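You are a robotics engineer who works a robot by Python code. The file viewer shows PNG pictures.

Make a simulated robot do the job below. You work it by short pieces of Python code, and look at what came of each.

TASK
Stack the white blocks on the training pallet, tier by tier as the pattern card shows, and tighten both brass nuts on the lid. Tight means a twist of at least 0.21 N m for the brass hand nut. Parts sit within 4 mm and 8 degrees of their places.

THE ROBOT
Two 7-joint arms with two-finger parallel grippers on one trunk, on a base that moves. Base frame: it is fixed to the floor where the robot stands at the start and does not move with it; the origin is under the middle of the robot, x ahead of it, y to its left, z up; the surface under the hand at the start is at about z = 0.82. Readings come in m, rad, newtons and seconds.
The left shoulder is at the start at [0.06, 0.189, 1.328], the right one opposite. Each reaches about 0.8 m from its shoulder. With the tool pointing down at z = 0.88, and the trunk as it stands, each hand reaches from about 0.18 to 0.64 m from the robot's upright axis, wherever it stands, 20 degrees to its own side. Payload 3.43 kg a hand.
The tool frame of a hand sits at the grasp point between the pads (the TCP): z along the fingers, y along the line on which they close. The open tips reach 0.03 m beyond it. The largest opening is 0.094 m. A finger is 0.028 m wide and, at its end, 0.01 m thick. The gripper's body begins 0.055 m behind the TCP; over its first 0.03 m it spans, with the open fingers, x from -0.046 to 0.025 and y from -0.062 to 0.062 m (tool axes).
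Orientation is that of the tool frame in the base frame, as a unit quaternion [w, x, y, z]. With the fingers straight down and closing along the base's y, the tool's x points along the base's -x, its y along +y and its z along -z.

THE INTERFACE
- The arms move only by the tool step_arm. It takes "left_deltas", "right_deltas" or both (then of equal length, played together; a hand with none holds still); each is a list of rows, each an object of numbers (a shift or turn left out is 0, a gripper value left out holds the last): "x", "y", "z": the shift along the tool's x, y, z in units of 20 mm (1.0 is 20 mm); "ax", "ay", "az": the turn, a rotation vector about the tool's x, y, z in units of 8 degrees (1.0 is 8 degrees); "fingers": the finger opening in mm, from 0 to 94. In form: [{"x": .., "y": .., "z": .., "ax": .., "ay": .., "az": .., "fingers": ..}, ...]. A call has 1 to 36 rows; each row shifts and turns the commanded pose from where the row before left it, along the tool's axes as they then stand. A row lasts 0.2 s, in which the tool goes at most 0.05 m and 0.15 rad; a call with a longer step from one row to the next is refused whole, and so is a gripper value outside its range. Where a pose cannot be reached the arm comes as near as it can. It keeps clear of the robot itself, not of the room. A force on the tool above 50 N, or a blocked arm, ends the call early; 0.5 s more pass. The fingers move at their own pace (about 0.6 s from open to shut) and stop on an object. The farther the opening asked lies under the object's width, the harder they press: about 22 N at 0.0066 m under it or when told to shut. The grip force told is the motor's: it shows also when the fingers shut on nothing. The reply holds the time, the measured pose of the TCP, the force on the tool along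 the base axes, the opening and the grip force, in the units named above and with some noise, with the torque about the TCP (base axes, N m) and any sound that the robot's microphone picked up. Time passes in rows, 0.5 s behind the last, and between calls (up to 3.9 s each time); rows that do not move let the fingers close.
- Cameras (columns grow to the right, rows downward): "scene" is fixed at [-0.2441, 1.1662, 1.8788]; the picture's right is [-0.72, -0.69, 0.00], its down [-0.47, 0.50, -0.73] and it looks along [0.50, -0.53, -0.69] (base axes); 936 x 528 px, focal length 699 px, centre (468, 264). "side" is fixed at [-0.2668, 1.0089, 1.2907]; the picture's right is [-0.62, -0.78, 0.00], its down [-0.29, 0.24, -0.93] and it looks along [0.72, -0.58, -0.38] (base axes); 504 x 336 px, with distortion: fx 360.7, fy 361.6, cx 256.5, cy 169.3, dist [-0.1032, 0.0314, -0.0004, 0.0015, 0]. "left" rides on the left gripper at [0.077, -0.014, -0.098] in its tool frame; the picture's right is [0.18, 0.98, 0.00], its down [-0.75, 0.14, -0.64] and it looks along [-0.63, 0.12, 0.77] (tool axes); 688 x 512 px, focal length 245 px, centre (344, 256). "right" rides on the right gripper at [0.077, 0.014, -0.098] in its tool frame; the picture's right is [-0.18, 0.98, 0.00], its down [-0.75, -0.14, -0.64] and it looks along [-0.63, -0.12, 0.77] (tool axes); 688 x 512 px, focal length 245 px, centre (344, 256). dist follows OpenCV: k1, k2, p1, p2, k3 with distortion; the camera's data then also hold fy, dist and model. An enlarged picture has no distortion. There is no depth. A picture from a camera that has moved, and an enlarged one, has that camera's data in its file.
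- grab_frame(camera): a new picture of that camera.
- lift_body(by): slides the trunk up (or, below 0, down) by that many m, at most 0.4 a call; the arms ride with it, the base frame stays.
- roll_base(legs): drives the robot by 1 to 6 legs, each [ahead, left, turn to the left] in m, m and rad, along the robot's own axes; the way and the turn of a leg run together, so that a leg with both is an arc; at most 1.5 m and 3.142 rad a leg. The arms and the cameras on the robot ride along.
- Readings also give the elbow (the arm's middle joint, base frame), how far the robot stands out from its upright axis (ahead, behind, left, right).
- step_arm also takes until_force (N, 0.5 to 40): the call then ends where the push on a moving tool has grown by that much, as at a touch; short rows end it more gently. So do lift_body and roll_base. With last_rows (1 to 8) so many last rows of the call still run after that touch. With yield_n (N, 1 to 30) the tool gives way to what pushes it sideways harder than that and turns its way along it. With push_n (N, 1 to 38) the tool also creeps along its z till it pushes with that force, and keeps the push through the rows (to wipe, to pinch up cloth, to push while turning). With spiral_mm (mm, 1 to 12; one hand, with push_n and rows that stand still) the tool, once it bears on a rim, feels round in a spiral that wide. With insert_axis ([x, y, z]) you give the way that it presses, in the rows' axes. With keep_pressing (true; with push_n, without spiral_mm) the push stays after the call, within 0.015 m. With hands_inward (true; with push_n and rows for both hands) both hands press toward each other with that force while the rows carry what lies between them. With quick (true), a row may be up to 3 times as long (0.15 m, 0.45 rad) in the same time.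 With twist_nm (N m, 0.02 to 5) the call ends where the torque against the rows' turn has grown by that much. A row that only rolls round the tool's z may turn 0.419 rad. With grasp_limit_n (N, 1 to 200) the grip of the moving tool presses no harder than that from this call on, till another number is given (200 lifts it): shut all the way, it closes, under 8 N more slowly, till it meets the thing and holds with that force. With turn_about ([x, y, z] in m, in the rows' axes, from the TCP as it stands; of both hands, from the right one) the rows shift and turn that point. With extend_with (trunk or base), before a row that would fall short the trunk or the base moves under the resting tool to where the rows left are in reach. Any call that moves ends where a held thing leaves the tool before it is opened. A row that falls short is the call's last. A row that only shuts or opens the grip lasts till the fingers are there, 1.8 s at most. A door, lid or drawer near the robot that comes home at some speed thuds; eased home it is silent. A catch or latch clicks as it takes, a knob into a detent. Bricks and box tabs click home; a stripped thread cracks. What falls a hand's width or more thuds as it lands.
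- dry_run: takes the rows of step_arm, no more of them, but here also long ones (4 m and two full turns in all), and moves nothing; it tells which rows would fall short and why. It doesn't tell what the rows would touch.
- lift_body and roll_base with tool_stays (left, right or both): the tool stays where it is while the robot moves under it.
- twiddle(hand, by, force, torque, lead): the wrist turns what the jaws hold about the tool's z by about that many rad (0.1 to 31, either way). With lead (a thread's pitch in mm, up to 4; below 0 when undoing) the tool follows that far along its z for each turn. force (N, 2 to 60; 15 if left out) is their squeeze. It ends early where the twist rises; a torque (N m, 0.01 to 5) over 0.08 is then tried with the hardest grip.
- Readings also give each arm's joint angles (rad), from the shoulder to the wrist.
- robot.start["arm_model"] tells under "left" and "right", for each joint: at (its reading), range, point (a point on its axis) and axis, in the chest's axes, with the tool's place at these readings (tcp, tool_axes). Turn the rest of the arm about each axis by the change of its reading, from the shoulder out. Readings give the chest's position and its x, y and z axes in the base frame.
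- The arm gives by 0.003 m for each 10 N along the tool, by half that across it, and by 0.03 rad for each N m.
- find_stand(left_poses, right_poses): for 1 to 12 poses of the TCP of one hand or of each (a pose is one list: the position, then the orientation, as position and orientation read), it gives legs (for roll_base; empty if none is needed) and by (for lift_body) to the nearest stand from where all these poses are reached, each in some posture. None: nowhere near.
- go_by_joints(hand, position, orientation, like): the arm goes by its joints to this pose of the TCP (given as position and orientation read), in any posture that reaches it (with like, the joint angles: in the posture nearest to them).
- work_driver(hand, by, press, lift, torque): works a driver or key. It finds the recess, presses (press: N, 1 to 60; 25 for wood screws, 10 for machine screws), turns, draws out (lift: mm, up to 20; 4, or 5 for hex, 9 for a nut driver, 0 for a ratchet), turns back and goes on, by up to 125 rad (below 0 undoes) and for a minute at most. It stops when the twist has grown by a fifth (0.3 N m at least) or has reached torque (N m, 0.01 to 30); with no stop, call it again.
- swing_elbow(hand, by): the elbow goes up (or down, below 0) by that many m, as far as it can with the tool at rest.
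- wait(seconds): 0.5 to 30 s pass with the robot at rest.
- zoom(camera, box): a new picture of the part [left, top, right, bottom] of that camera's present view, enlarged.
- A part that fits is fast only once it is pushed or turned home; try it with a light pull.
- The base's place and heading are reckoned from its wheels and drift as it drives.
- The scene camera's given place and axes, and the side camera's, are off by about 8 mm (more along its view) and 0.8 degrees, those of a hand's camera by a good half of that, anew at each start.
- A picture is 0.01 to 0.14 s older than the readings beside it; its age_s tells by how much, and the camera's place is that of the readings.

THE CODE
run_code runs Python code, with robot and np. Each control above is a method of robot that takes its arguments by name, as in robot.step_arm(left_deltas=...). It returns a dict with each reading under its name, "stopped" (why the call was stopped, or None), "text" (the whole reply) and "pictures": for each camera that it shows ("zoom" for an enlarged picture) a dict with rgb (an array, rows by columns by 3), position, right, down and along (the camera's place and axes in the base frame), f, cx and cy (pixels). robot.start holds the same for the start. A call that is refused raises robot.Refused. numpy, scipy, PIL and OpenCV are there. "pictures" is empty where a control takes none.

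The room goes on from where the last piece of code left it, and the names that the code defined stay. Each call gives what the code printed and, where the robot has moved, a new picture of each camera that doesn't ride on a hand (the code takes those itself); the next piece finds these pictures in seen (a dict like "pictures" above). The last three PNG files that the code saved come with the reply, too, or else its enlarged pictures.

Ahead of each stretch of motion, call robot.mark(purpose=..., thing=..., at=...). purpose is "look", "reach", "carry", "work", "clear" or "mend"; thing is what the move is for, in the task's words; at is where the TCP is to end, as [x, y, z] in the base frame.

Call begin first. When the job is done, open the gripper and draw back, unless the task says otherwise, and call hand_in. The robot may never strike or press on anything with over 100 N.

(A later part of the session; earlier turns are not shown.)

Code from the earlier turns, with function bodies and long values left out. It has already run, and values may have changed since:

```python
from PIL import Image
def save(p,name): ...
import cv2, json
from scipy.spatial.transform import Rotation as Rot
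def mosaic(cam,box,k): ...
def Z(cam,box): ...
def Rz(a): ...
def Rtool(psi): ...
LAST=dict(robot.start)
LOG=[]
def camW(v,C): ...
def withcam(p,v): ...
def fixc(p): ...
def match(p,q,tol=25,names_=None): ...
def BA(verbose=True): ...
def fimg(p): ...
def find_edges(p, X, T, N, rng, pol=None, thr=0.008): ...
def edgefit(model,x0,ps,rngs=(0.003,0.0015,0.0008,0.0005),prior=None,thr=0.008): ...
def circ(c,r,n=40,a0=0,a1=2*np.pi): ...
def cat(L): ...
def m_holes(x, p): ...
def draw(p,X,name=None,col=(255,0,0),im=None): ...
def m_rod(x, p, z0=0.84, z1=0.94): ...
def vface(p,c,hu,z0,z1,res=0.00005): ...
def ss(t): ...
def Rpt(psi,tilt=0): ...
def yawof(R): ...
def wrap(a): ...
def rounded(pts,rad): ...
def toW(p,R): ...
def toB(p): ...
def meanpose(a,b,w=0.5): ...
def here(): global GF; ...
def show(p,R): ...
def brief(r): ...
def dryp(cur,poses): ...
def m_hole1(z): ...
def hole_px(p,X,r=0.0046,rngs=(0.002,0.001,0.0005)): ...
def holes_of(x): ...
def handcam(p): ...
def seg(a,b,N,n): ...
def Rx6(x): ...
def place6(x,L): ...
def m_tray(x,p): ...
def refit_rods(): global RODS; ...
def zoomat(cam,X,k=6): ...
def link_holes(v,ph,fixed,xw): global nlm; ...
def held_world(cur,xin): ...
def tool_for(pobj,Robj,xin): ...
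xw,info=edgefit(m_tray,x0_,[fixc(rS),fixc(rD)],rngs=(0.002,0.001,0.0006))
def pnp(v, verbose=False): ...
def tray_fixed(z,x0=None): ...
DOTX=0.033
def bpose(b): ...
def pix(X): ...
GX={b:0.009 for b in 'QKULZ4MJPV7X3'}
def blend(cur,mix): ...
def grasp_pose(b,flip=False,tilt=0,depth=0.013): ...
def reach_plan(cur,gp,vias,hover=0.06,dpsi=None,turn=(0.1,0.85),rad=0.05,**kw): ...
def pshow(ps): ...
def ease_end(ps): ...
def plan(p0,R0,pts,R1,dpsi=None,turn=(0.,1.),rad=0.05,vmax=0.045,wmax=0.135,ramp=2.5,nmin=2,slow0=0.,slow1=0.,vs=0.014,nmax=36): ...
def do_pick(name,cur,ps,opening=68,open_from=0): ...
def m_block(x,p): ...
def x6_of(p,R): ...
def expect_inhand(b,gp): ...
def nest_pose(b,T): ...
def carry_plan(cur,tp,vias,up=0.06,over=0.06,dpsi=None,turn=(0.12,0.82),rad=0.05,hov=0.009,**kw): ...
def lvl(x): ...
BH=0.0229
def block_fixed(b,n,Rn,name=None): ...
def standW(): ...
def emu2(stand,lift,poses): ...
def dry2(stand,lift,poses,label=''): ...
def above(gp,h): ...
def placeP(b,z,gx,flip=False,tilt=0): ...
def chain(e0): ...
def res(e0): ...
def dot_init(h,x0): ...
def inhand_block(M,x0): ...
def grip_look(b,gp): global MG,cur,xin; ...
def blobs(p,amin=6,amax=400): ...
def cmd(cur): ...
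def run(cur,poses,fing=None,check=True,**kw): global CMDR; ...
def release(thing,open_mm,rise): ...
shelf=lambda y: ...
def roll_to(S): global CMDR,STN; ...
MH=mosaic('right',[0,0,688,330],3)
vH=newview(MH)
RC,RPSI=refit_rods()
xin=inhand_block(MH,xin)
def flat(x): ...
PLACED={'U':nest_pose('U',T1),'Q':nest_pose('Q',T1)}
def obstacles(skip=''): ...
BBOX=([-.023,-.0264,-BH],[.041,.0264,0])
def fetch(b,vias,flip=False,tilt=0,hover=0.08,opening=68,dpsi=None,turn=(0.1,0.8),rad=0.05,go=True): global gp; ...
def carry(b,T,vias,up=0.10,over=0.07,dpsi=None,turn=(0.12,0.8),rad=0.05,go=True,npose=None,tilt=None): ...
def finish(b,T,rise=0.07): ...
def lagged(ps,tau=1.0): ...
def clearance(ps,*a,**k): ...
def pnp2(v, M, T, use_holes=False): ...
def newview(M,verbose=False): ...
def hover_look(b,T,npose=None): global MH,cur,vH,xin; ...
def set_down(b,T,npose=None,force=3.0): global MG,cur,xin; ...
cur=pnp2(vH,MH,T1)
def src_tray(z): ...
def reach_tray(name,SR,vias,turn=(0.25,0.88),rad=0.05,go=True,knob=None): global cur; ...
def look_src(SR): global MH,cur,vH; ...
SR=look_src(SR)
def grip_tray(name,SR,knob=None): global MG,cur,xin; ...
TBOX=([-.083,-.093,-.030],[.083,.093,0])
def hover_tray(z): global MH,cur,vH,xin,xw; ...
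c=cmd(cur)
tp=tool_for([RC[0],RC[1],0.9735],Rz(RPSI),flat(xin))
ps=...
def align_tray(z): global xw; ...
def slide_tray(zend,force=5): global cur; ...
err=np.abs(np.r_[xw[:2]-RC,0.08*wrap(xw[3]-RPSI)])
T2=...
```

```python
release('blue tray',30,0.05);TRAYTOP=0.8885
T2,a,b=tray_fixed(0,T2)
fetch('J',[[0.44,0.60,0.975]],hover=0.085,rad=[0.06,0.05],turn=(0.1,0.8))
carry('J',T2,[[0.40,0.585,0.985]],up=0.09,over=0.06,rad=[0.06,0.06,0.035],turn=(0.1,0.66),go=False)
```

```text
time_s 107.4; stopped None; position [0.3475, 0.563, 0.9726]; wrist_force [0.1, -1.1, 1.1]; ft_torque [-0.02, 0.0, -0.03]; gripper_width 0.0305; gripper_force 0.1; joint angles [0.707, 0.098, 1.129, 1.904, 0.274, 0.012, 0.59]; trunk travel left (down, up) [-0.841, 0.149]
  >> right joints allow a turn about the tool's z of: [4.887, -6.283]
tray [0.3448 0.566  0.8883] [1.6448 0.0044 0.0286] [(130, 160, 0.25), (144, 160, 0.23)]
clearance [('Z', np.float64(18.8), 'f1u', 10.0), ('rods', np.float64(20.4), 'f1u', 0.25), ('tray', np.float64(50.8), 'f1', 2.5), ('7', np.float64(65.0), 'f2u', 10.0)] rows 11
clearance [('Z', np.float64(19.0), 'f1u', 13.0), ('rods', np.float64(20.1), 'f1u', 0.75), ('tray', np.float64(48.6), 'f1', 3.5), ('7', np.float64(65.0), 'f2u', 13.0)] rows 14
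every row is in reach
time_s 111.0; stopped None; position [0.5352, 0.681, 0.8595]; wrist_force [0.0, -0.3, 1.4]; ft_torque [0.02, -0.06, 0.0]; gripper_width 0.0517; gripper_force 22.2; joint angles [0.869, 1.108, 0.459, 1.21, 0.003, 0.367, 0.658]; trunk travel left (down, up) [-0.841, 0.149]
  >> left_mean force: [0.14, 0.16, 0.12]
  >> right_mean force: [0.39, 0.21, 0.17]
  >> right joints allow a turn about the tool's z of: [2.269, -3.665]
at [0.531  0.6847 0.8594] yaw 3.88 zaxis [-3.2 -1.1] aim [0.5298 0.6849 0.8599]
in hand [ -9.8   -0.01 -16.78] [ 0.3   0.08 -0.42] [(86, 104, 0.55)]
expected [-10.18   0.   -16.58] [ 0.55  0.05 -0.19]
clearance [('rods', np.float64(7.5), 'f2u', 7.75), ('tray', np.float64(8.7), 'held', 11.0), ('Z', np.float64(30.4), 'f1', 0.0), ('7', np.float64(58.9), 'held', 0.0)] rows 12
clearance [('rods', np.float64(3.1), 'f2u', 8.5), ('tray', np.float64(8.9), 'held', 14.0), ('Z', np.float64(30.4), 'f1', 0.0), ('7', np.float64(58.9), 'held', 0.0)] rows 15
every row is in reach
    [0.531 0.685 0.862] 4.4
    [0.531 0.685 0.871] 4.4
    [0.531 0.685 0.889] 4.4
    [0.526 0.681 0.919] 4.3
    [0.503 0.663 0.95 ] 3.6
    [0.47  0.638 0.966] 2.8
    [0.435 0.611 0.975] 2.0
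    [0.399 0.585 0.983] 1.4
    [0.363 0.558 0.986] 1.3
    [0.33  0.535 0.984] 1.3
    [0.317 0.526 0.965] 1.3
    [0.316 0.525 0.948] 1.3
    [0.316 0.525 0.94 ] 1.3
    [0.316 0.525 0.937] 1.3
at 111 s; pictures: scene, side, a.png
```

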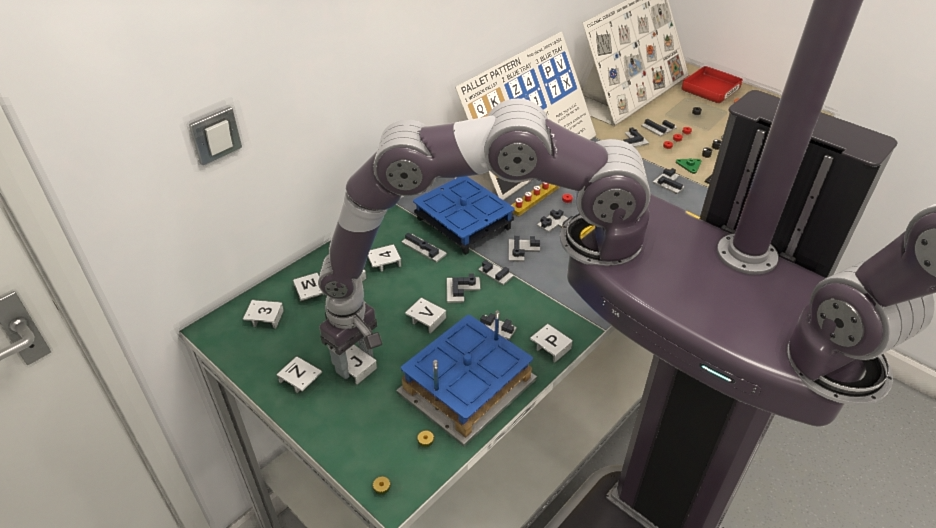

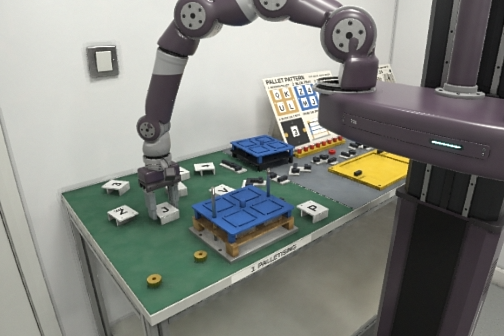

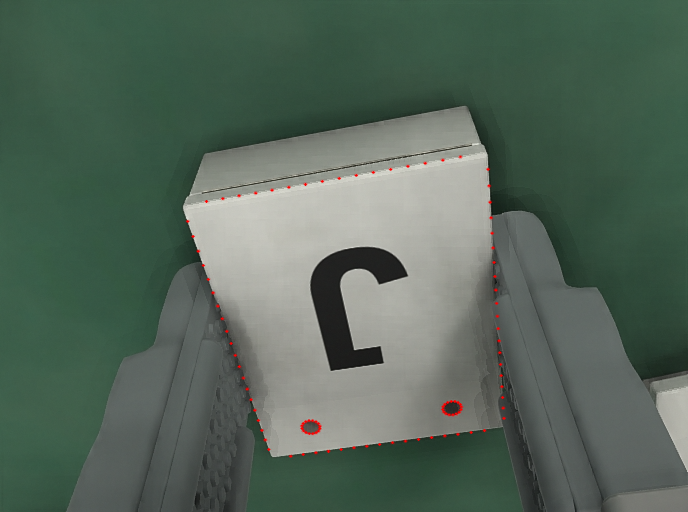

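```python
carry('J',T2,[[0.40,0.595,1.01]],up=0.10,over=0.088,rad=[0.07,0.06,0.03],turn=(0.1,0.66))
finish('J',T2,rise=0.08)
```

```text
clearance [('tray', np.float64(8.7), 'held', 12.0), ('rods', np.float64(9.7), 'held', 11.75), ('Z', np.float64(30.4), 'f1', 0.0), ('7', np.float64(58.9), 'held', 0.0)] rows 13
clearance [('rods', np.float64(7.1), 'f2u', 9.75), ('tray', np.float64(8.9), 'held', 15.0), ('Z', np.float64(30.4), 'f1', 0.0), ('7', np.float64(58.9), 'held', 0.0)] rows 16
every row is in reach
time_s 114.5; stopped None; position [0.3183, 0.5233, 0.9374]; wrist_force [0.4, -0.2, -0.5]; ft_torque [0.0, 0.01, -0.02]; gripper_width 0.0517; gripper_force 22.2; joint angles [0.717, -0.232, 1.653, 1.707, 0.093, 0.014, 0.77]; trunk travel left (down, up) [-0.841, 0.149]
  >> right joints allow a turn about the tool's z of: [4.887, -6.283]
pnp2 dots 4 edges 48 dp [ 1.54  0.58 -1.4   1.58  2.66 -2.18]
in hand [ -8.81   0.01 -19.59] [-0.26 -0.4  -0.83] [(71, 104, 0.49)]
block - nest (mm) [1.19 0.81 7.07] yaw [-0.79 -0.32 -0.66] tool [0.316  0.5258 0.9379] yaw 1.12 zaxis [-3.1  1.1]
time_s 117.1; stopped stopped in row 7 (right hand): the force on the tool changed by as much as was asked; the commanded pose now lies on the row's line, as far along as the tool got; position [0.3164, 0.5233, 0.9318]; wrist_force [-0.1, -0.9, 1.1]; ft_torque [-0.01, 0.06, -0.01]; gripper_width 0.0517; gripper_force 21.9; joint angles [0.71, -0.208, 1.653, 1.698, 0.098, 0.0, 0.764]; trunk travel left (down, up) [-0.839, 0.151]
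  >> right joints allow a turn about the tool's z of: [4.887, -6.283]
  >> stopped in row 7 (right hand): the force on the tool changed by as much as was asked; the commanded pose now lies on the row's line, as far along as the tool got
pnp2 dots 3 edges 56 dp [ 1.2  -1.79 -0.43 -2.32 -2.07 -1.09]
in hand [-10.02   0.09 -19.33] [ 0.02 -0.11 -2.29] [(86, 104, 0.46)]
SET block - nest (mm) [-1.27  0.5   1.46] yaw [ 0.02 -0.24 -2.38]
Traceback (most recent call last):
  File "code50", line 3, in <module>
    finish('J',T2,rise=0.08)
    ~~~~~~^^^^^^^^^^^^^^^^^^
  File "code40", line 56, in finish
    assert set_down(b,T)
           ~~~~~~~~^^^^^
AssertionError
at 117 s; pictures: scene, side, a.png
```

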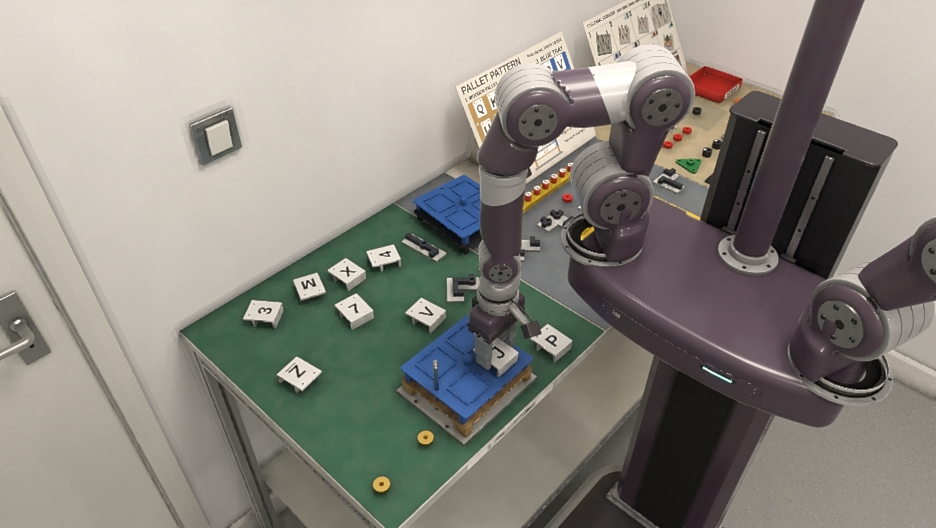

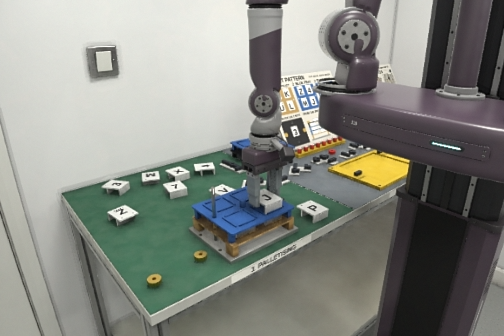

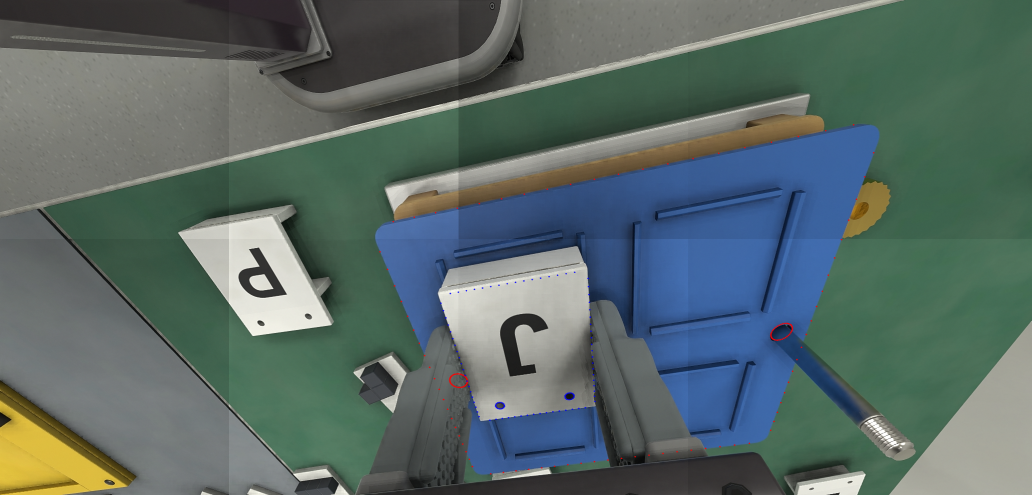

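```python
print(LOG[-2]['text'][-600:])
a,Rb=held_world(cur,xin);n,Rn=nest_pose('J',T2)
x0=x6_of(a,Rb);XX=m_block(x0,None)[0];za=zoomat('scene',XX);zb=zoomat('side',XX)
x,info=edgefit(m_block,x0,[fixc(za),fixc(zb)],rngs=(0.001,0.0006),prior=[.01,.01,.003,.05,.02,.02]);print((x[:3]-n)*1000,np.degrees(x[3:]),info)
for sx in (-1,1):
    print('leg foot',sx,(Rn.T@(a+Rb@[sx*0.023,0,-BH]-n)*1000+[0,0,BH*1000]).round(2))
Image.fromarray(np.hstack([za['rgb'][100:430,200:740],zb['rgb'][:330]])).resize((1566,495)).save('b.png')
z=Z('right',[250,140,450,290]);Image.fromarray(draw(handcam(z),m_block(xin,None)[0])).save('a.png')
```

```text
tation: [0.001, -0.007, 1.0, 0.0]
right_wrist_force: [0.4, -0.2, -0.5]
right_ft_torque: [0.0, 0.01, -0.02]
right_gripper_width: 0.0517
right_gripper_force: 22.2
right_joint angles: [0.717, -0.232, 1.653, 1.707, 0.093, 0.014, 0.77]
right_elbow: [0.2919, 0.4932, 1.4128]
right joints allow a turn about the tool's z of: [4.887, -6.283]
trunk travel left (down, up): [-0.841, 0.149]
robot x, y, heading: [0.0266, 0.3292, 1.595]
stands out: [0.245, 0.265, 0.591, 0.356]
chest position: [0.0254, 0.3325, 1.2689]
chest axes: [[-0.0233, 0.9997, -0.0002], [-0.9997, -0.0233, -0.0006], [-0.0006, 0.0002, 1.0]]
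[-2.0753  0.2845  1.067 ] [ 1.8321 -0.099  -2.6577] [(43, 104, 0.26), (61, 104, 0.28)]
leg foot -1 [-23.29   0.4    0.53]
leg foot 1 [22.67  0.42  2.43]
at 117 s; pictures: b.png, a.png
```

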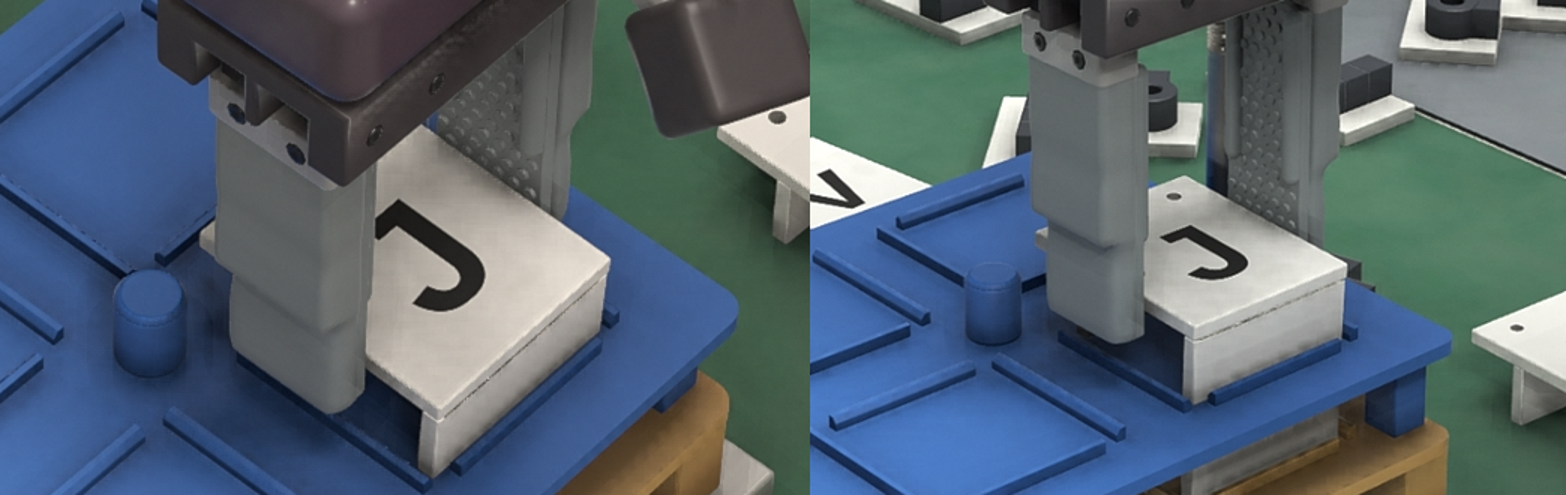

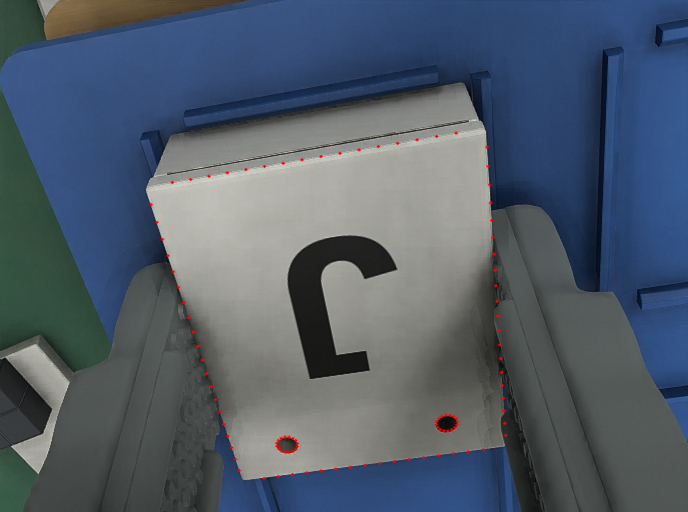

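```python
release('white block J',62,0.08);PLACED['J']=nest_pose('J',T2);block_fixed('J',*PLACED['J'],'b.png')
def inhand_block(M,x0):
    h=handcam(M);x1=dot_init(h,x0);best=None
    for dp_ in (0,0.025,-0.025):
        # pitch about the dots
        xs=x1.copy();d0=Rx6(xs)@[DOTX,0,0];xs[5]+=dp_;xs[:3]+=d0-Rx6(xs)@[DOTX,0,0]
        x,info=edgefit(m_block,xs,[h],rngs=(0.001,0.0006,0.0004),prior=[.01,.01,.003,.03,.02,.04])
        if best is None or info[0][0]>best[1][0][0]: best=(x,info)
        if info[0][0]>=82: break
    x,info=best;print('in hand',(x[:3]*1000).round(2),np.degrees(x[3:]).round(2),info)
    return x
```

```text
time_s 118.9; stopped None; position [0.3165, 0.5211, 1.0121]; wrist_force [0.0, -0.6, -0.7]; ft_torque [0.05, 0.04, -0.02]; gripper_width 0.0622; gripper_force 0.1; joint angles [0.714, -0.169, 1.141, 2.155, 0.04, 0.014, 0.819]; trunk travel left (down, up) [-0.839, 0.151]
  >> right joints allow a turn about the tool's z of: [4.887, -0.175]
J fixed cams: off nest (mm) [-1.43  0.54  0.28] deg [-0.04 -0.26 -0.24] [(97, 104, 0.33), (97, 104, 0.29)]
at 119 s; pictures: scene, side, b.png
```

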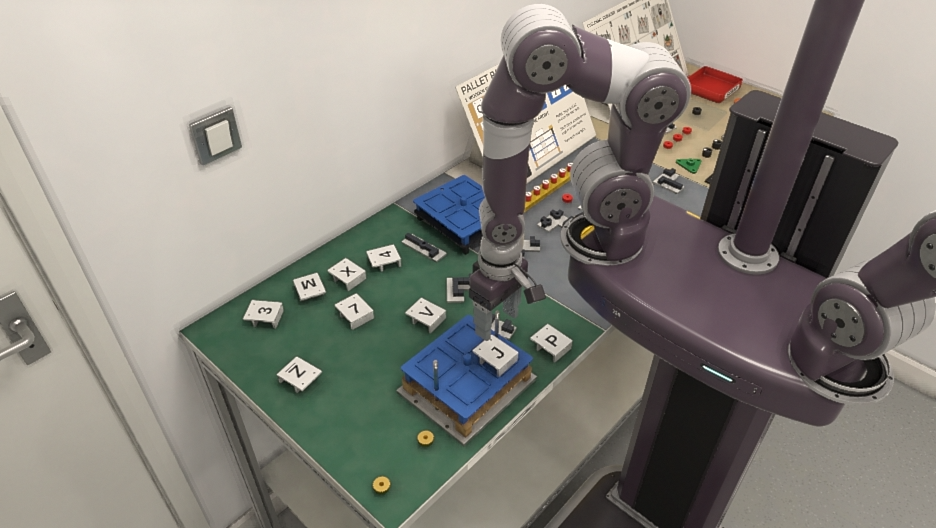

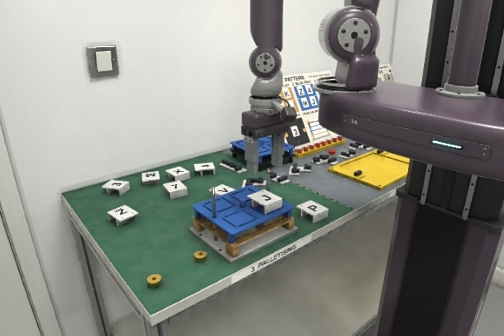

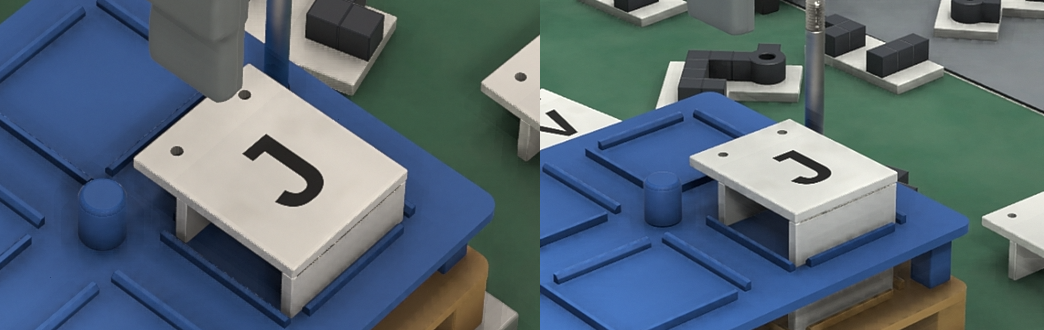

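```python
def grasp_pose(b,flip=False,tilt=0,depth=None):
    depth=depth or 0.015-0.014*abs(np.sin(tilt))*0.5
    c,yaw=bpose(b);tip=c+Rz(yaw)@[GX[b],0,-depth];R=Rpt(yaw+(np.pi if flip else 0),tilt)
    return tip-0.03*R[:,2],R
fetch('4',[[0.45,0.505,1.015]],hover=0.085,rad=[0.08,0.05],turn=(0.15,0.82))
carry('4',T2,[],up=0.085,over=0.06,rad=[0.06,0.04],turn=(0.12,0.78),go=False)
```

```text
clearance [('rods', np.float64(20.3), 'f2', 0.25), ('X', np.float64(37.7), 'f1', 14.75), ('src', np.float64(69.4), 'cam', 17.0), ('J', np.float64(70.3), 'f1', 0.0)] rows 18
clearance [('rods', np.float64(20.3), 'f2', 0.5), ('X', np.float64(37.7), 'f1', 20.0), ('src', np.float64(69.6), 'cam', 20.0), ('J', np.float64(70.3), 'f1', 0.0)] rows 21
every row is in reach
time_s 124.3; stopped None; position [0.7245, 0.4408, 0.8564]; wrist_force [-0.1, 0.9, 0.0]; ft_torque [0.0, 0.01, 0.04]; gripper_width 0.0521; gripper_force 21.8; joint angles [1.508, 1.372, 0.415, 0.6, 0.005, 0.759, -1.061]; trunk travel left (down, up) [-0.841, 0.149]
  >> left_mean force: [0.01, 0.28, -0.13]
  >> right_mean force: [-0.05, 0.01, -0.08]
  >> right joints allow a turn about the tool's z of: [4.014, -1.92]
at [0.7217 0.4461 0.856 ] yaw 65.83 zaxis [-7.7  5.4] aim [0.7226 0.4479 0.8579]
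in hand [ -8.06   0.04 -13.24] [ 0.2  -0.5  -0.18] [(83, 104, 0.53)]
expected [ -7.01   0.   -13.16] [ 0.34 -0.53  0.1 ]
clearance [('tray', np.float64(8.6), 'held', 15.0), ('J', np.float64(16.0), 'held', 15.0), ('rods', np.float64(18.9), 'held', 14.0), ('X', np.float64(23.9), 'held', 0.0)] rows 16
clearance [('tray', np.float64(8.8), 'held', 18.0), ('J', np.float64(16.1), 'held', 18.0), ('rods', np.float64(18.9), 'held', 18.0), ('X', np.float64(23.9), 'held', 0.0)] rows 19
every row is in reach
    [0.722 0.446 0.859] 66.2
    [0.722 0.446 0.868] 66.2
    [0.722 0.446 0.886] 66.2
    [0.712 0.448 0.915] 66.0
    [0.682 0.456 0.94 ] 60.2
    [0.656 0.462 0.949] 52.5
    [0.63  0.469 0.953] 44.8
    [0.603 0.475 0.957] 37.0
    [0.577 0.482 0.96 ] 29.3
    [0.55  0.489 0.964] 21.6
    [0.524 0.495 0.967] 13.8
    [0.496 0.502 0.971] 6.1
    [0.453 0.513 0.977] 1.4
    [0.414 0.522 0.979] 1.4
    [0.396 0.527 0.961] 1.4
    [0.394 0.527 0.945] 1.4
    [0.394 0.527 0.936] 1.4
    [0.394 0.527 0.933] 1.4
at 124 s; pictures: scene, side, a.png
```

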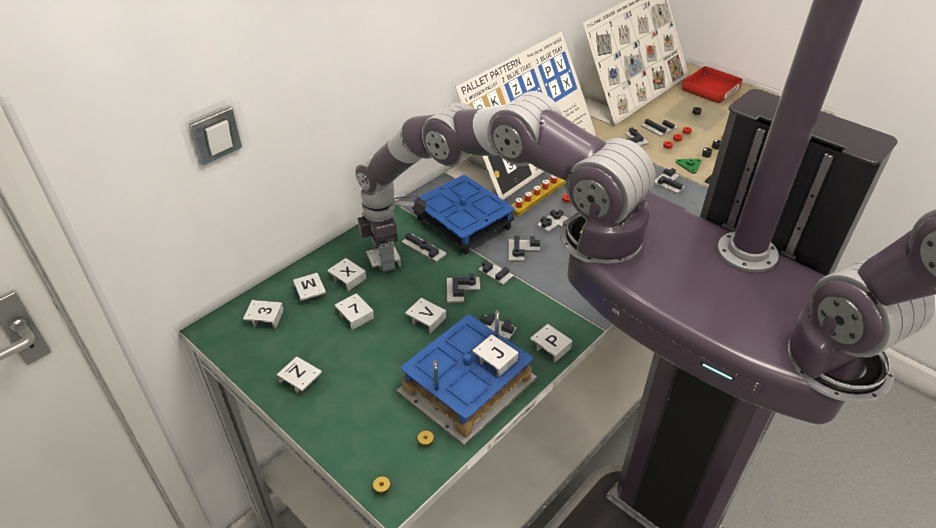

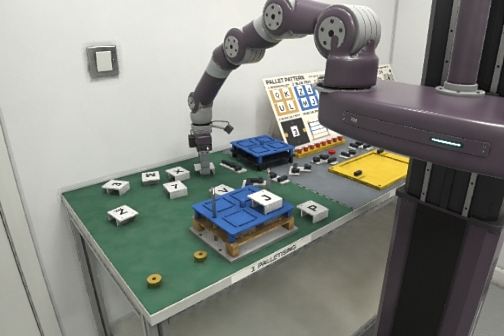

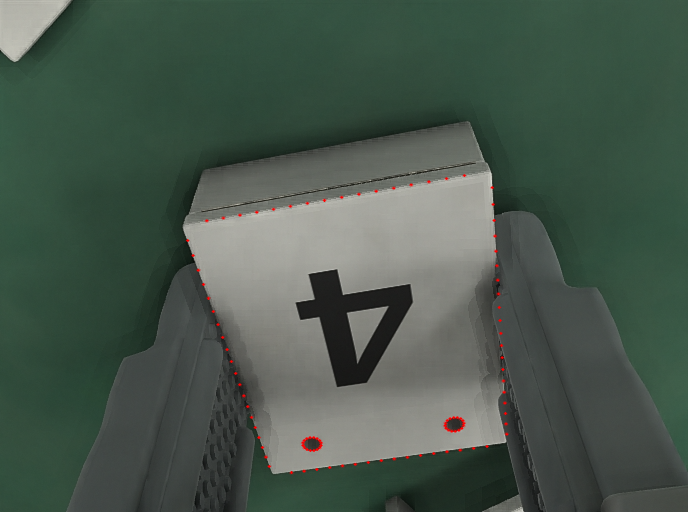

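```python
carry('4',T2,[],up=0.085,over=0.06,rad=[0.06,0.04],turn=(0.12,0.78))
finish('4',T2,rise=0.06)
```

```text
clearance [('tray', np.float64(8.6), 'held', 15.0), ('J', np.float64(16.0), 'held', 15.0), ('rods', np.float64(18.9), 'held', 14.0), ('X', np.float64(23.9), 'held', 0.0)] rows 16
clearance [('tray', np.float64(8.8), 'held', 18.0), ('J', np.float64(16.1), 'held', 18.0), ('rods', np.float64(18.9), 'held', 18.0), ('X', np.float64(23.9), 'held', 0.0)] rows 19
every row is in reach
time_s 129.0; stopped None; position [0.3982, 0.527, 0.9345]; wrist_force [-0.1, 0.3, -0.1]; ft_torque [0.04, 0.0, -0.03]; gripper_width 0.0521; gripper_force 22.0; joint angles [0.983, 0.171, 1.272, 1.688, 0.136, 0.012, 0.461]; trunk travel left (down, up) [-0.841, 0.149]
  >> right joints allow a turn about the tool's z of: [5.236, -6.283]
pnp2 dots 6 edges 27 dp [ 0.3   0.11 -0.11  1.62  0.87  2.94]
in hand [ -8.01  -0.05 -19.91] [ 0.2  -0.07 -3.19] [(82, 104, 0.57)]
block - nest (mm) [1.56 1.94 3.69] yaw [-0.1   0.14 -3.1 ] tool [0.3955 0.5293 0.9348] yaw 1.35 zaxis [-1.6  2.2]
time_s 130.9; stopped stopped in row 7 (right hand): the force on the tool changed by as much as was asked; the commanded pose now lies on the row's line, as far along as the tool got; position [0.3957, 0.5243, 0.9329]; wrist_force [1.4, -1.0, 1.2]; ft_torque [0.0, 0.08, 0.02]; gripper_width 0.0521; gripper_force 22.0; joint angles [0.984, 0.154, 1.311, 1.665, 0.141, 0.014, 0.454]; trunk travel left (down, up) [-0.84, 0.15]
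  >> right joints allow a turn about the tool's z of: [5.236, -6.283]
  >> stopped in row 7 (right hand): the force on the tool changed by as much as was asked; the commanded pose now lies on the row's line, as far along as the tool got
pnp2 dots 6 edges 29 dp [-0.5  -0.46 -1.24  2.77  0.46  3.25]
in hand [ -8.07   0.06 -19.83] [ 0.06 -0.29 -2.98] [(82, 104, 0.43)]
SET block - nest (mm) [-0.48  0.48  0.86] yaw [-0.31 -0.08 -2.93]
time_s 132.7; stopped None; position [0.3967, 0.5246, 0.9915]; wrist_force [-0.1, -0.8, 0.3]; ft_torque [0.0, -0.03, 0.01]; gripper_width 0.0618; gripper_force 0.0; joint angles [0.988, -0.002, 1.129, 1.899, 0.016, 0.115, 0.576]; trunk travel left (down, up) [-0.84, 0.15]
  >> right joints allow a turn about the tool's z of: [5.236, -3.491]
4 fixed cams: off nest (mm) [0.12 0.75 0.3 ] deg [-0.09 -0.26 -0.24] [(93, 104, 0.38), (93, 104, 0.32)]
at 133 s; pictures: scene, side, a.png, b.png
```

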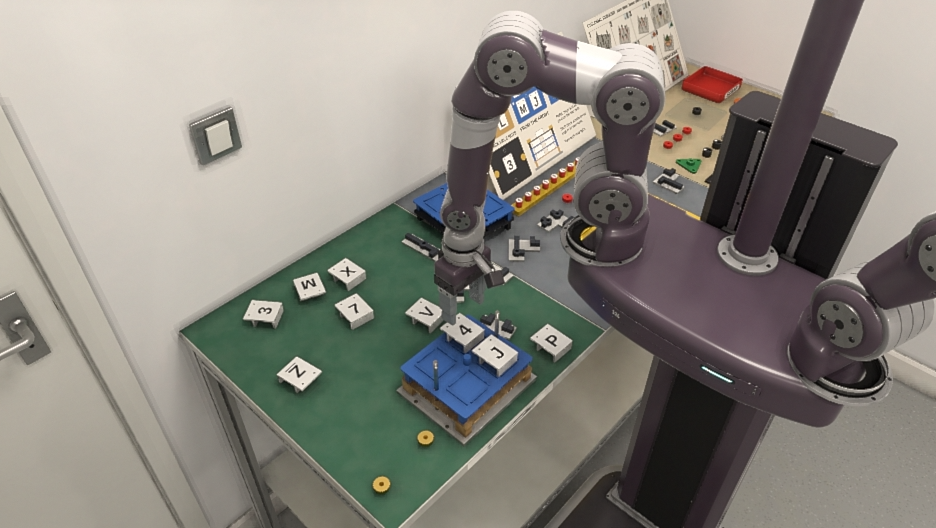

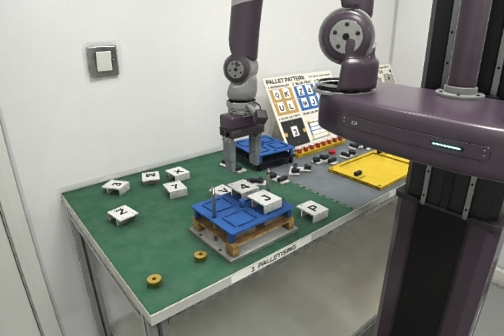

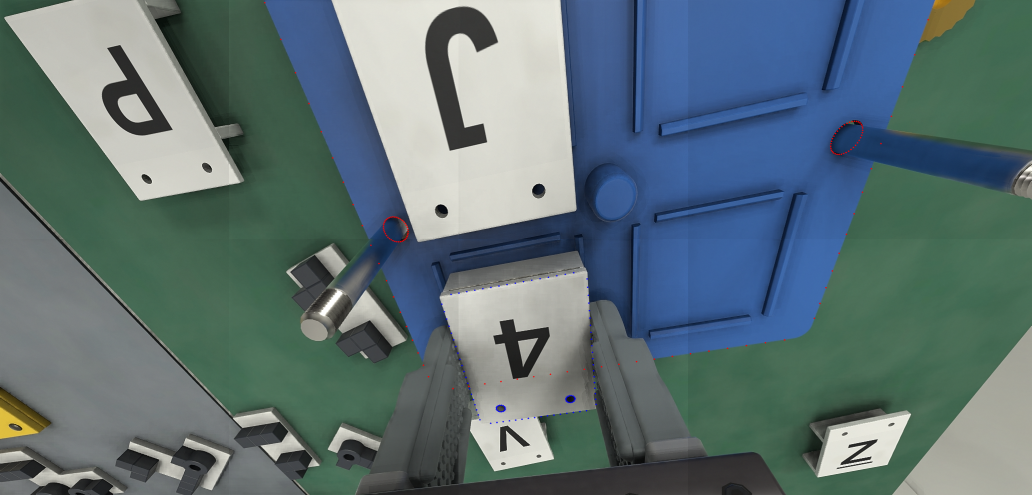

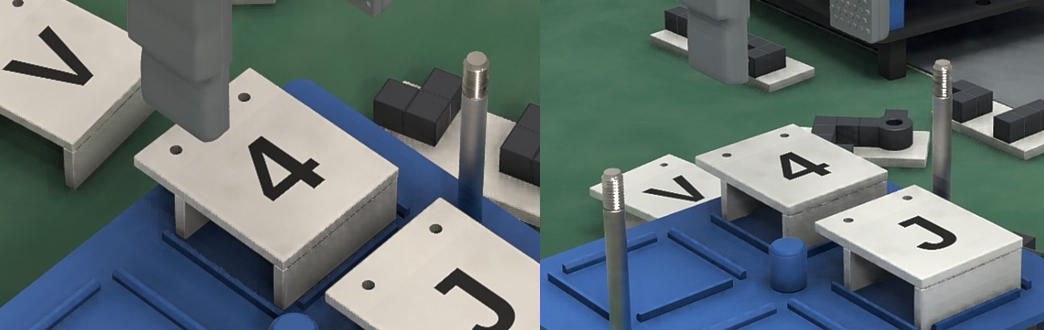

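```python
def set_down(b,T,npose=None,force=3.0):
    global cur,xin,MG
    n,Rn=npose or nest_pose(b,T);a,Rb=held_world(cur,xin);e6=x6_of(a,Rb@Rn.T);dyaw=-e6[3]
    w=np.array([e6[4],e6[5],0])-Rb@np.radians([0,-0.3,0]);w[2]=0
    ay=Rn[:,1];pit=w@ay;dR=Rz(dyaw)
    if abs(pit)>np.radians(1.5): dR=Rot.from_rotvec(-ay*(pit-np.sign(pit)*np.radians(0.8))).as_matrix()@dR;print('levelling by',np.degrees(pit).round(1))
    foot=a+Rb@[0,0,-BH];p1=n-[0,0,BH]+dR@(cur[0]-foot);h=cur[0][2]-p1[2]
    d=p1+[0,0,h]-cur[0]
    zs=[z for z in (h-0.001,h-0.003,h-0.006) if z>0.006]
    if len(zs)<2: zs=[max(h-0.001,0.006),0.0055]
    fr=[0.55]+[1]*(len(zs)-1);zs+=[0.0045,0.003,0.0015,0.,-0.001,-0.002,-0.003];fr+=[1]*7
    c=cmd(cur);rv=Rot.from_matrix(dR).as_rotvec();ps=[(cur[0]+d*f+[0,0,z-h],Rot.from_rotvec(rv*f).as_matrix()@c[1]) for z,f in zip(zs,fr)]
    r=run(c,ps,until_force=force)
    MG=mosaic('right',[0,0,688,330],2.5);v=newview(MG);cur=pnp2(v,MG,T)
    xin=inhand_block(MG,xin);a,Rb=held_world(cur,xin)
    F=np.array([Rn.T@(a+Rb@[sx*0.023,0,-BH]-n)*1000+[-sx*23,0,BH*1000] for sx in (-1,1)])
    print('SET feet off (mm)',F.round(2).tolist(),'yaw',np.degrees(x6_of(a,Rb@Rn.T)[3:]).round(2))
    return F[:,2].min()<1.2 and F[:,2].max()<2.4 and np.abs(F[:,:2]).max()<2.0
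def carry(b,T,vias,up=0.10,over=0.07,dpsi=None,turn=(0.12,0.8),rad=0.05,go=True,npose=None,tilt=None,hov=0.014,mind=0.005,**kw):
    x_=flat(xin) if tilt is None else xin
    tp=tool_for(*(npose or nest_pose(b,T)),x_);c=cmd(cur)
    kw.setdefault('vmax',0.04);kw.setdefault('ramp',3)
    ps=carry_plan(c,tp,vias,up=up,over=over,dpsi=dpsi,turn=turn,rad=rad,hov=hov,**kw)
    d=clearance(ps[2:],0.052,held=(xin,)+BBOX,skip=b);t=dryp(c,ps);print(t)
    if not go: pshow(ps);return
    assert d>mind and 'every row' in t
    robot.mark(purpose='carry',thing='white block '+b,at=toB(tp[0]))
    run(c,ps)
fetch('Z',[],flip=True,hover=0.10,rad=0.06,turn=(0.1,0.8))
carry('Z',T2,[],up=0.10,over=0.075,rad=[0.06,0.04],turn=(0.08,0.85),dpsi=np.radians(171),go=False)
```

```text
clearance [('rods', np.float64(36.6), 'f2', 0.0), ('4', np.float64(41.4), 'f2', 2.0), ('J', np.float64(62.8), 'f2', 0.0), ('tray', np.float64(63.4), 'f1', 2.25)] rows 13
clearance [('rods', np.float64(36.6), 'f2', 0.0), ('4', np.float64(41.4), 'f2', 2.75), ('J', np.float64(62.8), 'f2', 0.0), ('tray', np.float64(63.3), 'f1', 3.0)] rows 16
every row is in reach
time_s 137.4; stopped None; position [0.585, 0.7728, 0.8601]; wrist_force [0.9, 0.7, 0.5]; ft_torque [-0.02, 0.02, 0.01]; gripper_width 0.052; gripper_force 22.3; joint angles [0.803, 1.436, 0.342, 0.531, 0.0, 0.833, 0.618]; trunk travel left (down, up) [-0.84, 0.15]
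  >> left_mean force: [-0.08, -0.05, -0.12]
  >> right_mean force: [-0.14, -0.12, 0.14]
  >> right joints allow a turn about the tool's z of: [2.269, -3.491]
at [0.5812 0.7769 0.8593] yaw 10.22 zaxis [ 0.9 -1.5] aim [0.5798 0.7775 0.8579]
in hand [  7.72   0.13 -15.09] [-179.5     0.09    0.24] [(88, 104, 0.46)]
expected [  7.73   0.   -16.4 ] [-179.48    0.1     0.04]
clearance [('tray', np.float64(13.7), 'held', 28.0), ('4', np.float64(16.6), 'f1', 27.75), ('rods', np.float64(18.6), 'held', 26.25), ('J', np.float64(31.6), 'held', 28.0)] rows 29
clearance [('tray', np.float64(13.9), 'held', 31.0), ('4', np.float64(16.6), 'f1', 31.0), ('rods', np.float64(18.6), 'held', 29.25), ('J', np.float64(31.6), 'held', 31.0)] rows 32
every row is in reach
    [0.581 0.777 0.861] 10.7
    [0.581 0.777 0.867] 10.7
    [0.581 0.777 0.877] 10.7
    [0.581 0.777 0.899] 11.3
    [0.578 0.774 0.924] 18.2
    [0.573 0.769 0.936] 25.9
    [0.567 0.764 0.945] 33.7
    [0.561 0.759 0.952] 41.4
    [0.554 0.753 0.957] 49.2
    [0.547 0.747 0.962] 56.9
    [0.54  0.74  0.966] 64.6
    [0.532 0.733 0.969] 72.4
    [0.525 0.726 0.971] 80.1
    [0.517 0.72  0.973] 87.8
    [0.509 0.713 0.975] 95.6
    [0.501 0.706 0.977] 103.3
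    [0.494 0.699 0.979] 111.0
    [0.486 0.692 0.98 ] 118.8
    [0.478 0.685 0.982] 126.5
    [0.47  0.678 0.984] 134.2
    [0.462 0.671 0.986] 142.0
    [0.455 0.664 0.987] 149.7
    [0.447 0.657 0.989] 157.4
    [0.439 0.65  0.991] 165.2
    [0.428 0.64  0.993] 172.9
    [0.409 0.623 0.995] -179.5
    [0.393 0.609 0.976] -178.9
    [0.391 0.607 0.957] -178.9
    [0.391 0.607 0.948] -178.9
    [0.391 0.607 0.942] -178.9
    [0.391 0.607 0.94 ] -178.9
at 137 s; pictures: scene, side, a.png
```

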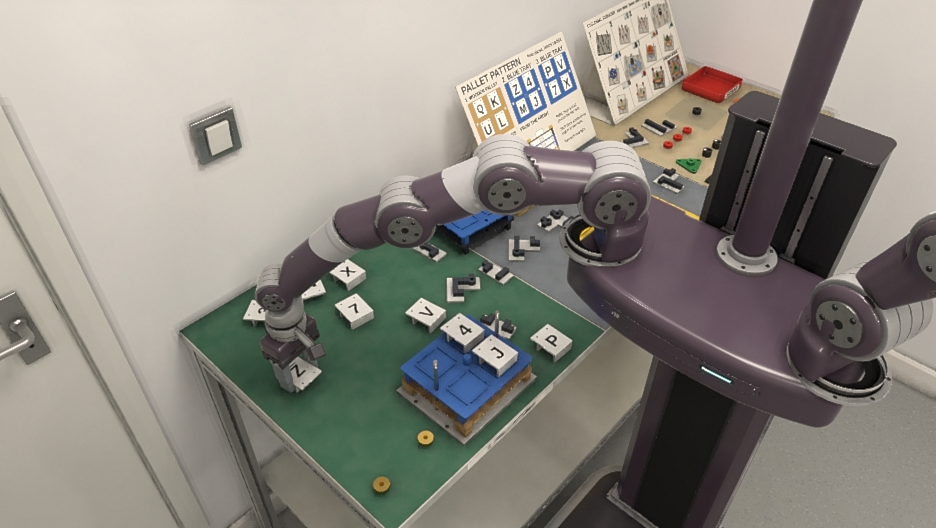

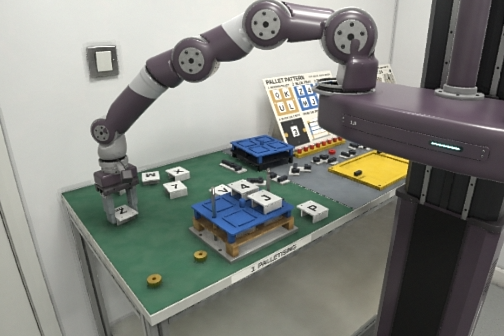

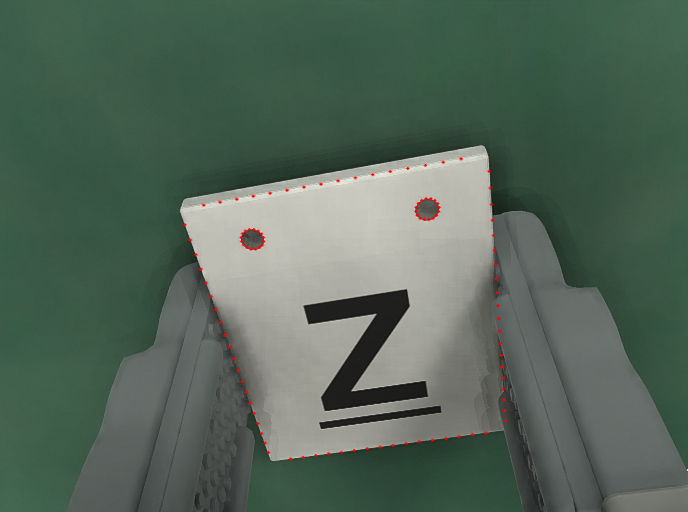

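```python
carry('Z',T2,[],up=0.10,over=0.075,rad=[0.06,0.04],turn=(0.08,0.78),dpsi=np.radians(171))
finish('Z',T2,rise=0.055)
```

```text
clearance [('tray', np.float64(13.7), 'held', 28.0), ('4', np.float64(16.6), 'f1', 27.75), ('rods', np.float64(18.6), 'held', 27.5), ('J', np.float64(31.6), 'held', 28.0)] rows 29
clearance [('tray', np.float64(13.9), 'held', 31.0), ('4', np.float64(16.6), 'f1', 31.0), ('rods', np.float64(18.6), 'held', 29.5), ('J', np.float64(31.6), 'held', 31.0)] rows 32
every row is in reach
time_s 144.1; stopped None; position [0.3939, 0.6055, 0.9415]; wrist_force [-0.1, -0.1, 0.8]; ft_torque [-0.02, 0.01, 0.0]; gripper_width 0.052; gripper_force 22.1; joint angles [0.738, 0.316, 1.077, 1.635, 0.019, 0.119, -2.313]; trunk travel left (down, up) [-0.84, 0.15]
  >> right joints allow a turn about the tool's z of: [6.283, -0.698]
pnp2 dots 2 edges 44 dp [-1.12  0.06 -0.92 -0.07 -1.1   0.82]
in hand [  7.77   0.07 -15.14] [-179.61   -0.      0.19] [(85, 104, 0.31)]
block - nest (mm) [-2.43  0.68 14.94] yaw [-0.5  -0.06  0.05] tool [0.389  0.608  0.9413] yaw -179.24 zaxis [-4.3 -1.1]
time_s 146.2; stopped stopped in row 8 (right hand): the force on the tool changed by as much as was asked; the commanded pose now lies on the row's line, as far along as the tool got; position [0.3956, 0.6039, 0.9272]; wrist_force [-0.1, -0.5, 2.1]; ft_torque [-0.07, 0.08, -0.03]; gripper_width 0.052; gripper_force 21.6; joint angles [0.745, 0.365, 1.091, 1.599, 0.005, 0.086, -2.314]; trunk travel left (down, up) [-0.839, 0.151]
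  >> right joints allow a turn about the tool's z of: [6.283, -3.491]
  >> stopped in row 8 (right hand): the force on the tool changed by as much as was asked; the commanded pose now lies on the row's line, as far along as the tool got
pnp2 dots 2 edges 38 dp [ 0.1  -1.37  0.82  3.34 -0.66  2.41]
in hand [  7.81   0.04 -15.22] [-179.67   -0.01    0.17] [(85, 104, 0.36)]
SET feet off (mm) [[0.47, -0.38, 0.07], [0.47, -0.36, 0.19]] yaw [ 0.02  0.19 -0.15]
time_s 148.4; stopped None; position [0.3958, 0.6046, 0.9819]; wrist_force [0.1, 0.9, 0.3]; ft_torque [-0.01, -0.03, 0.0]; gripper_width 0.0618; gripper_force 0.0; joint angles [0.745, 0.19, 1.023, 1.733, 0.0, 0.194, -2.311]; trunk travel left (down, up) [-0.839, 0.151]
  >> right joints allow a turn about the tool's z of: [6.283, -0.698]
Z fixed cams: off nest (mm) [0.98 0.35 0.29] deg [ 0.21 -0.21 -0.28] [(73, 104, 0.3), (82, 104, 0.36)]
at 148 s; pictures: scene, side, a.png, b.png
```

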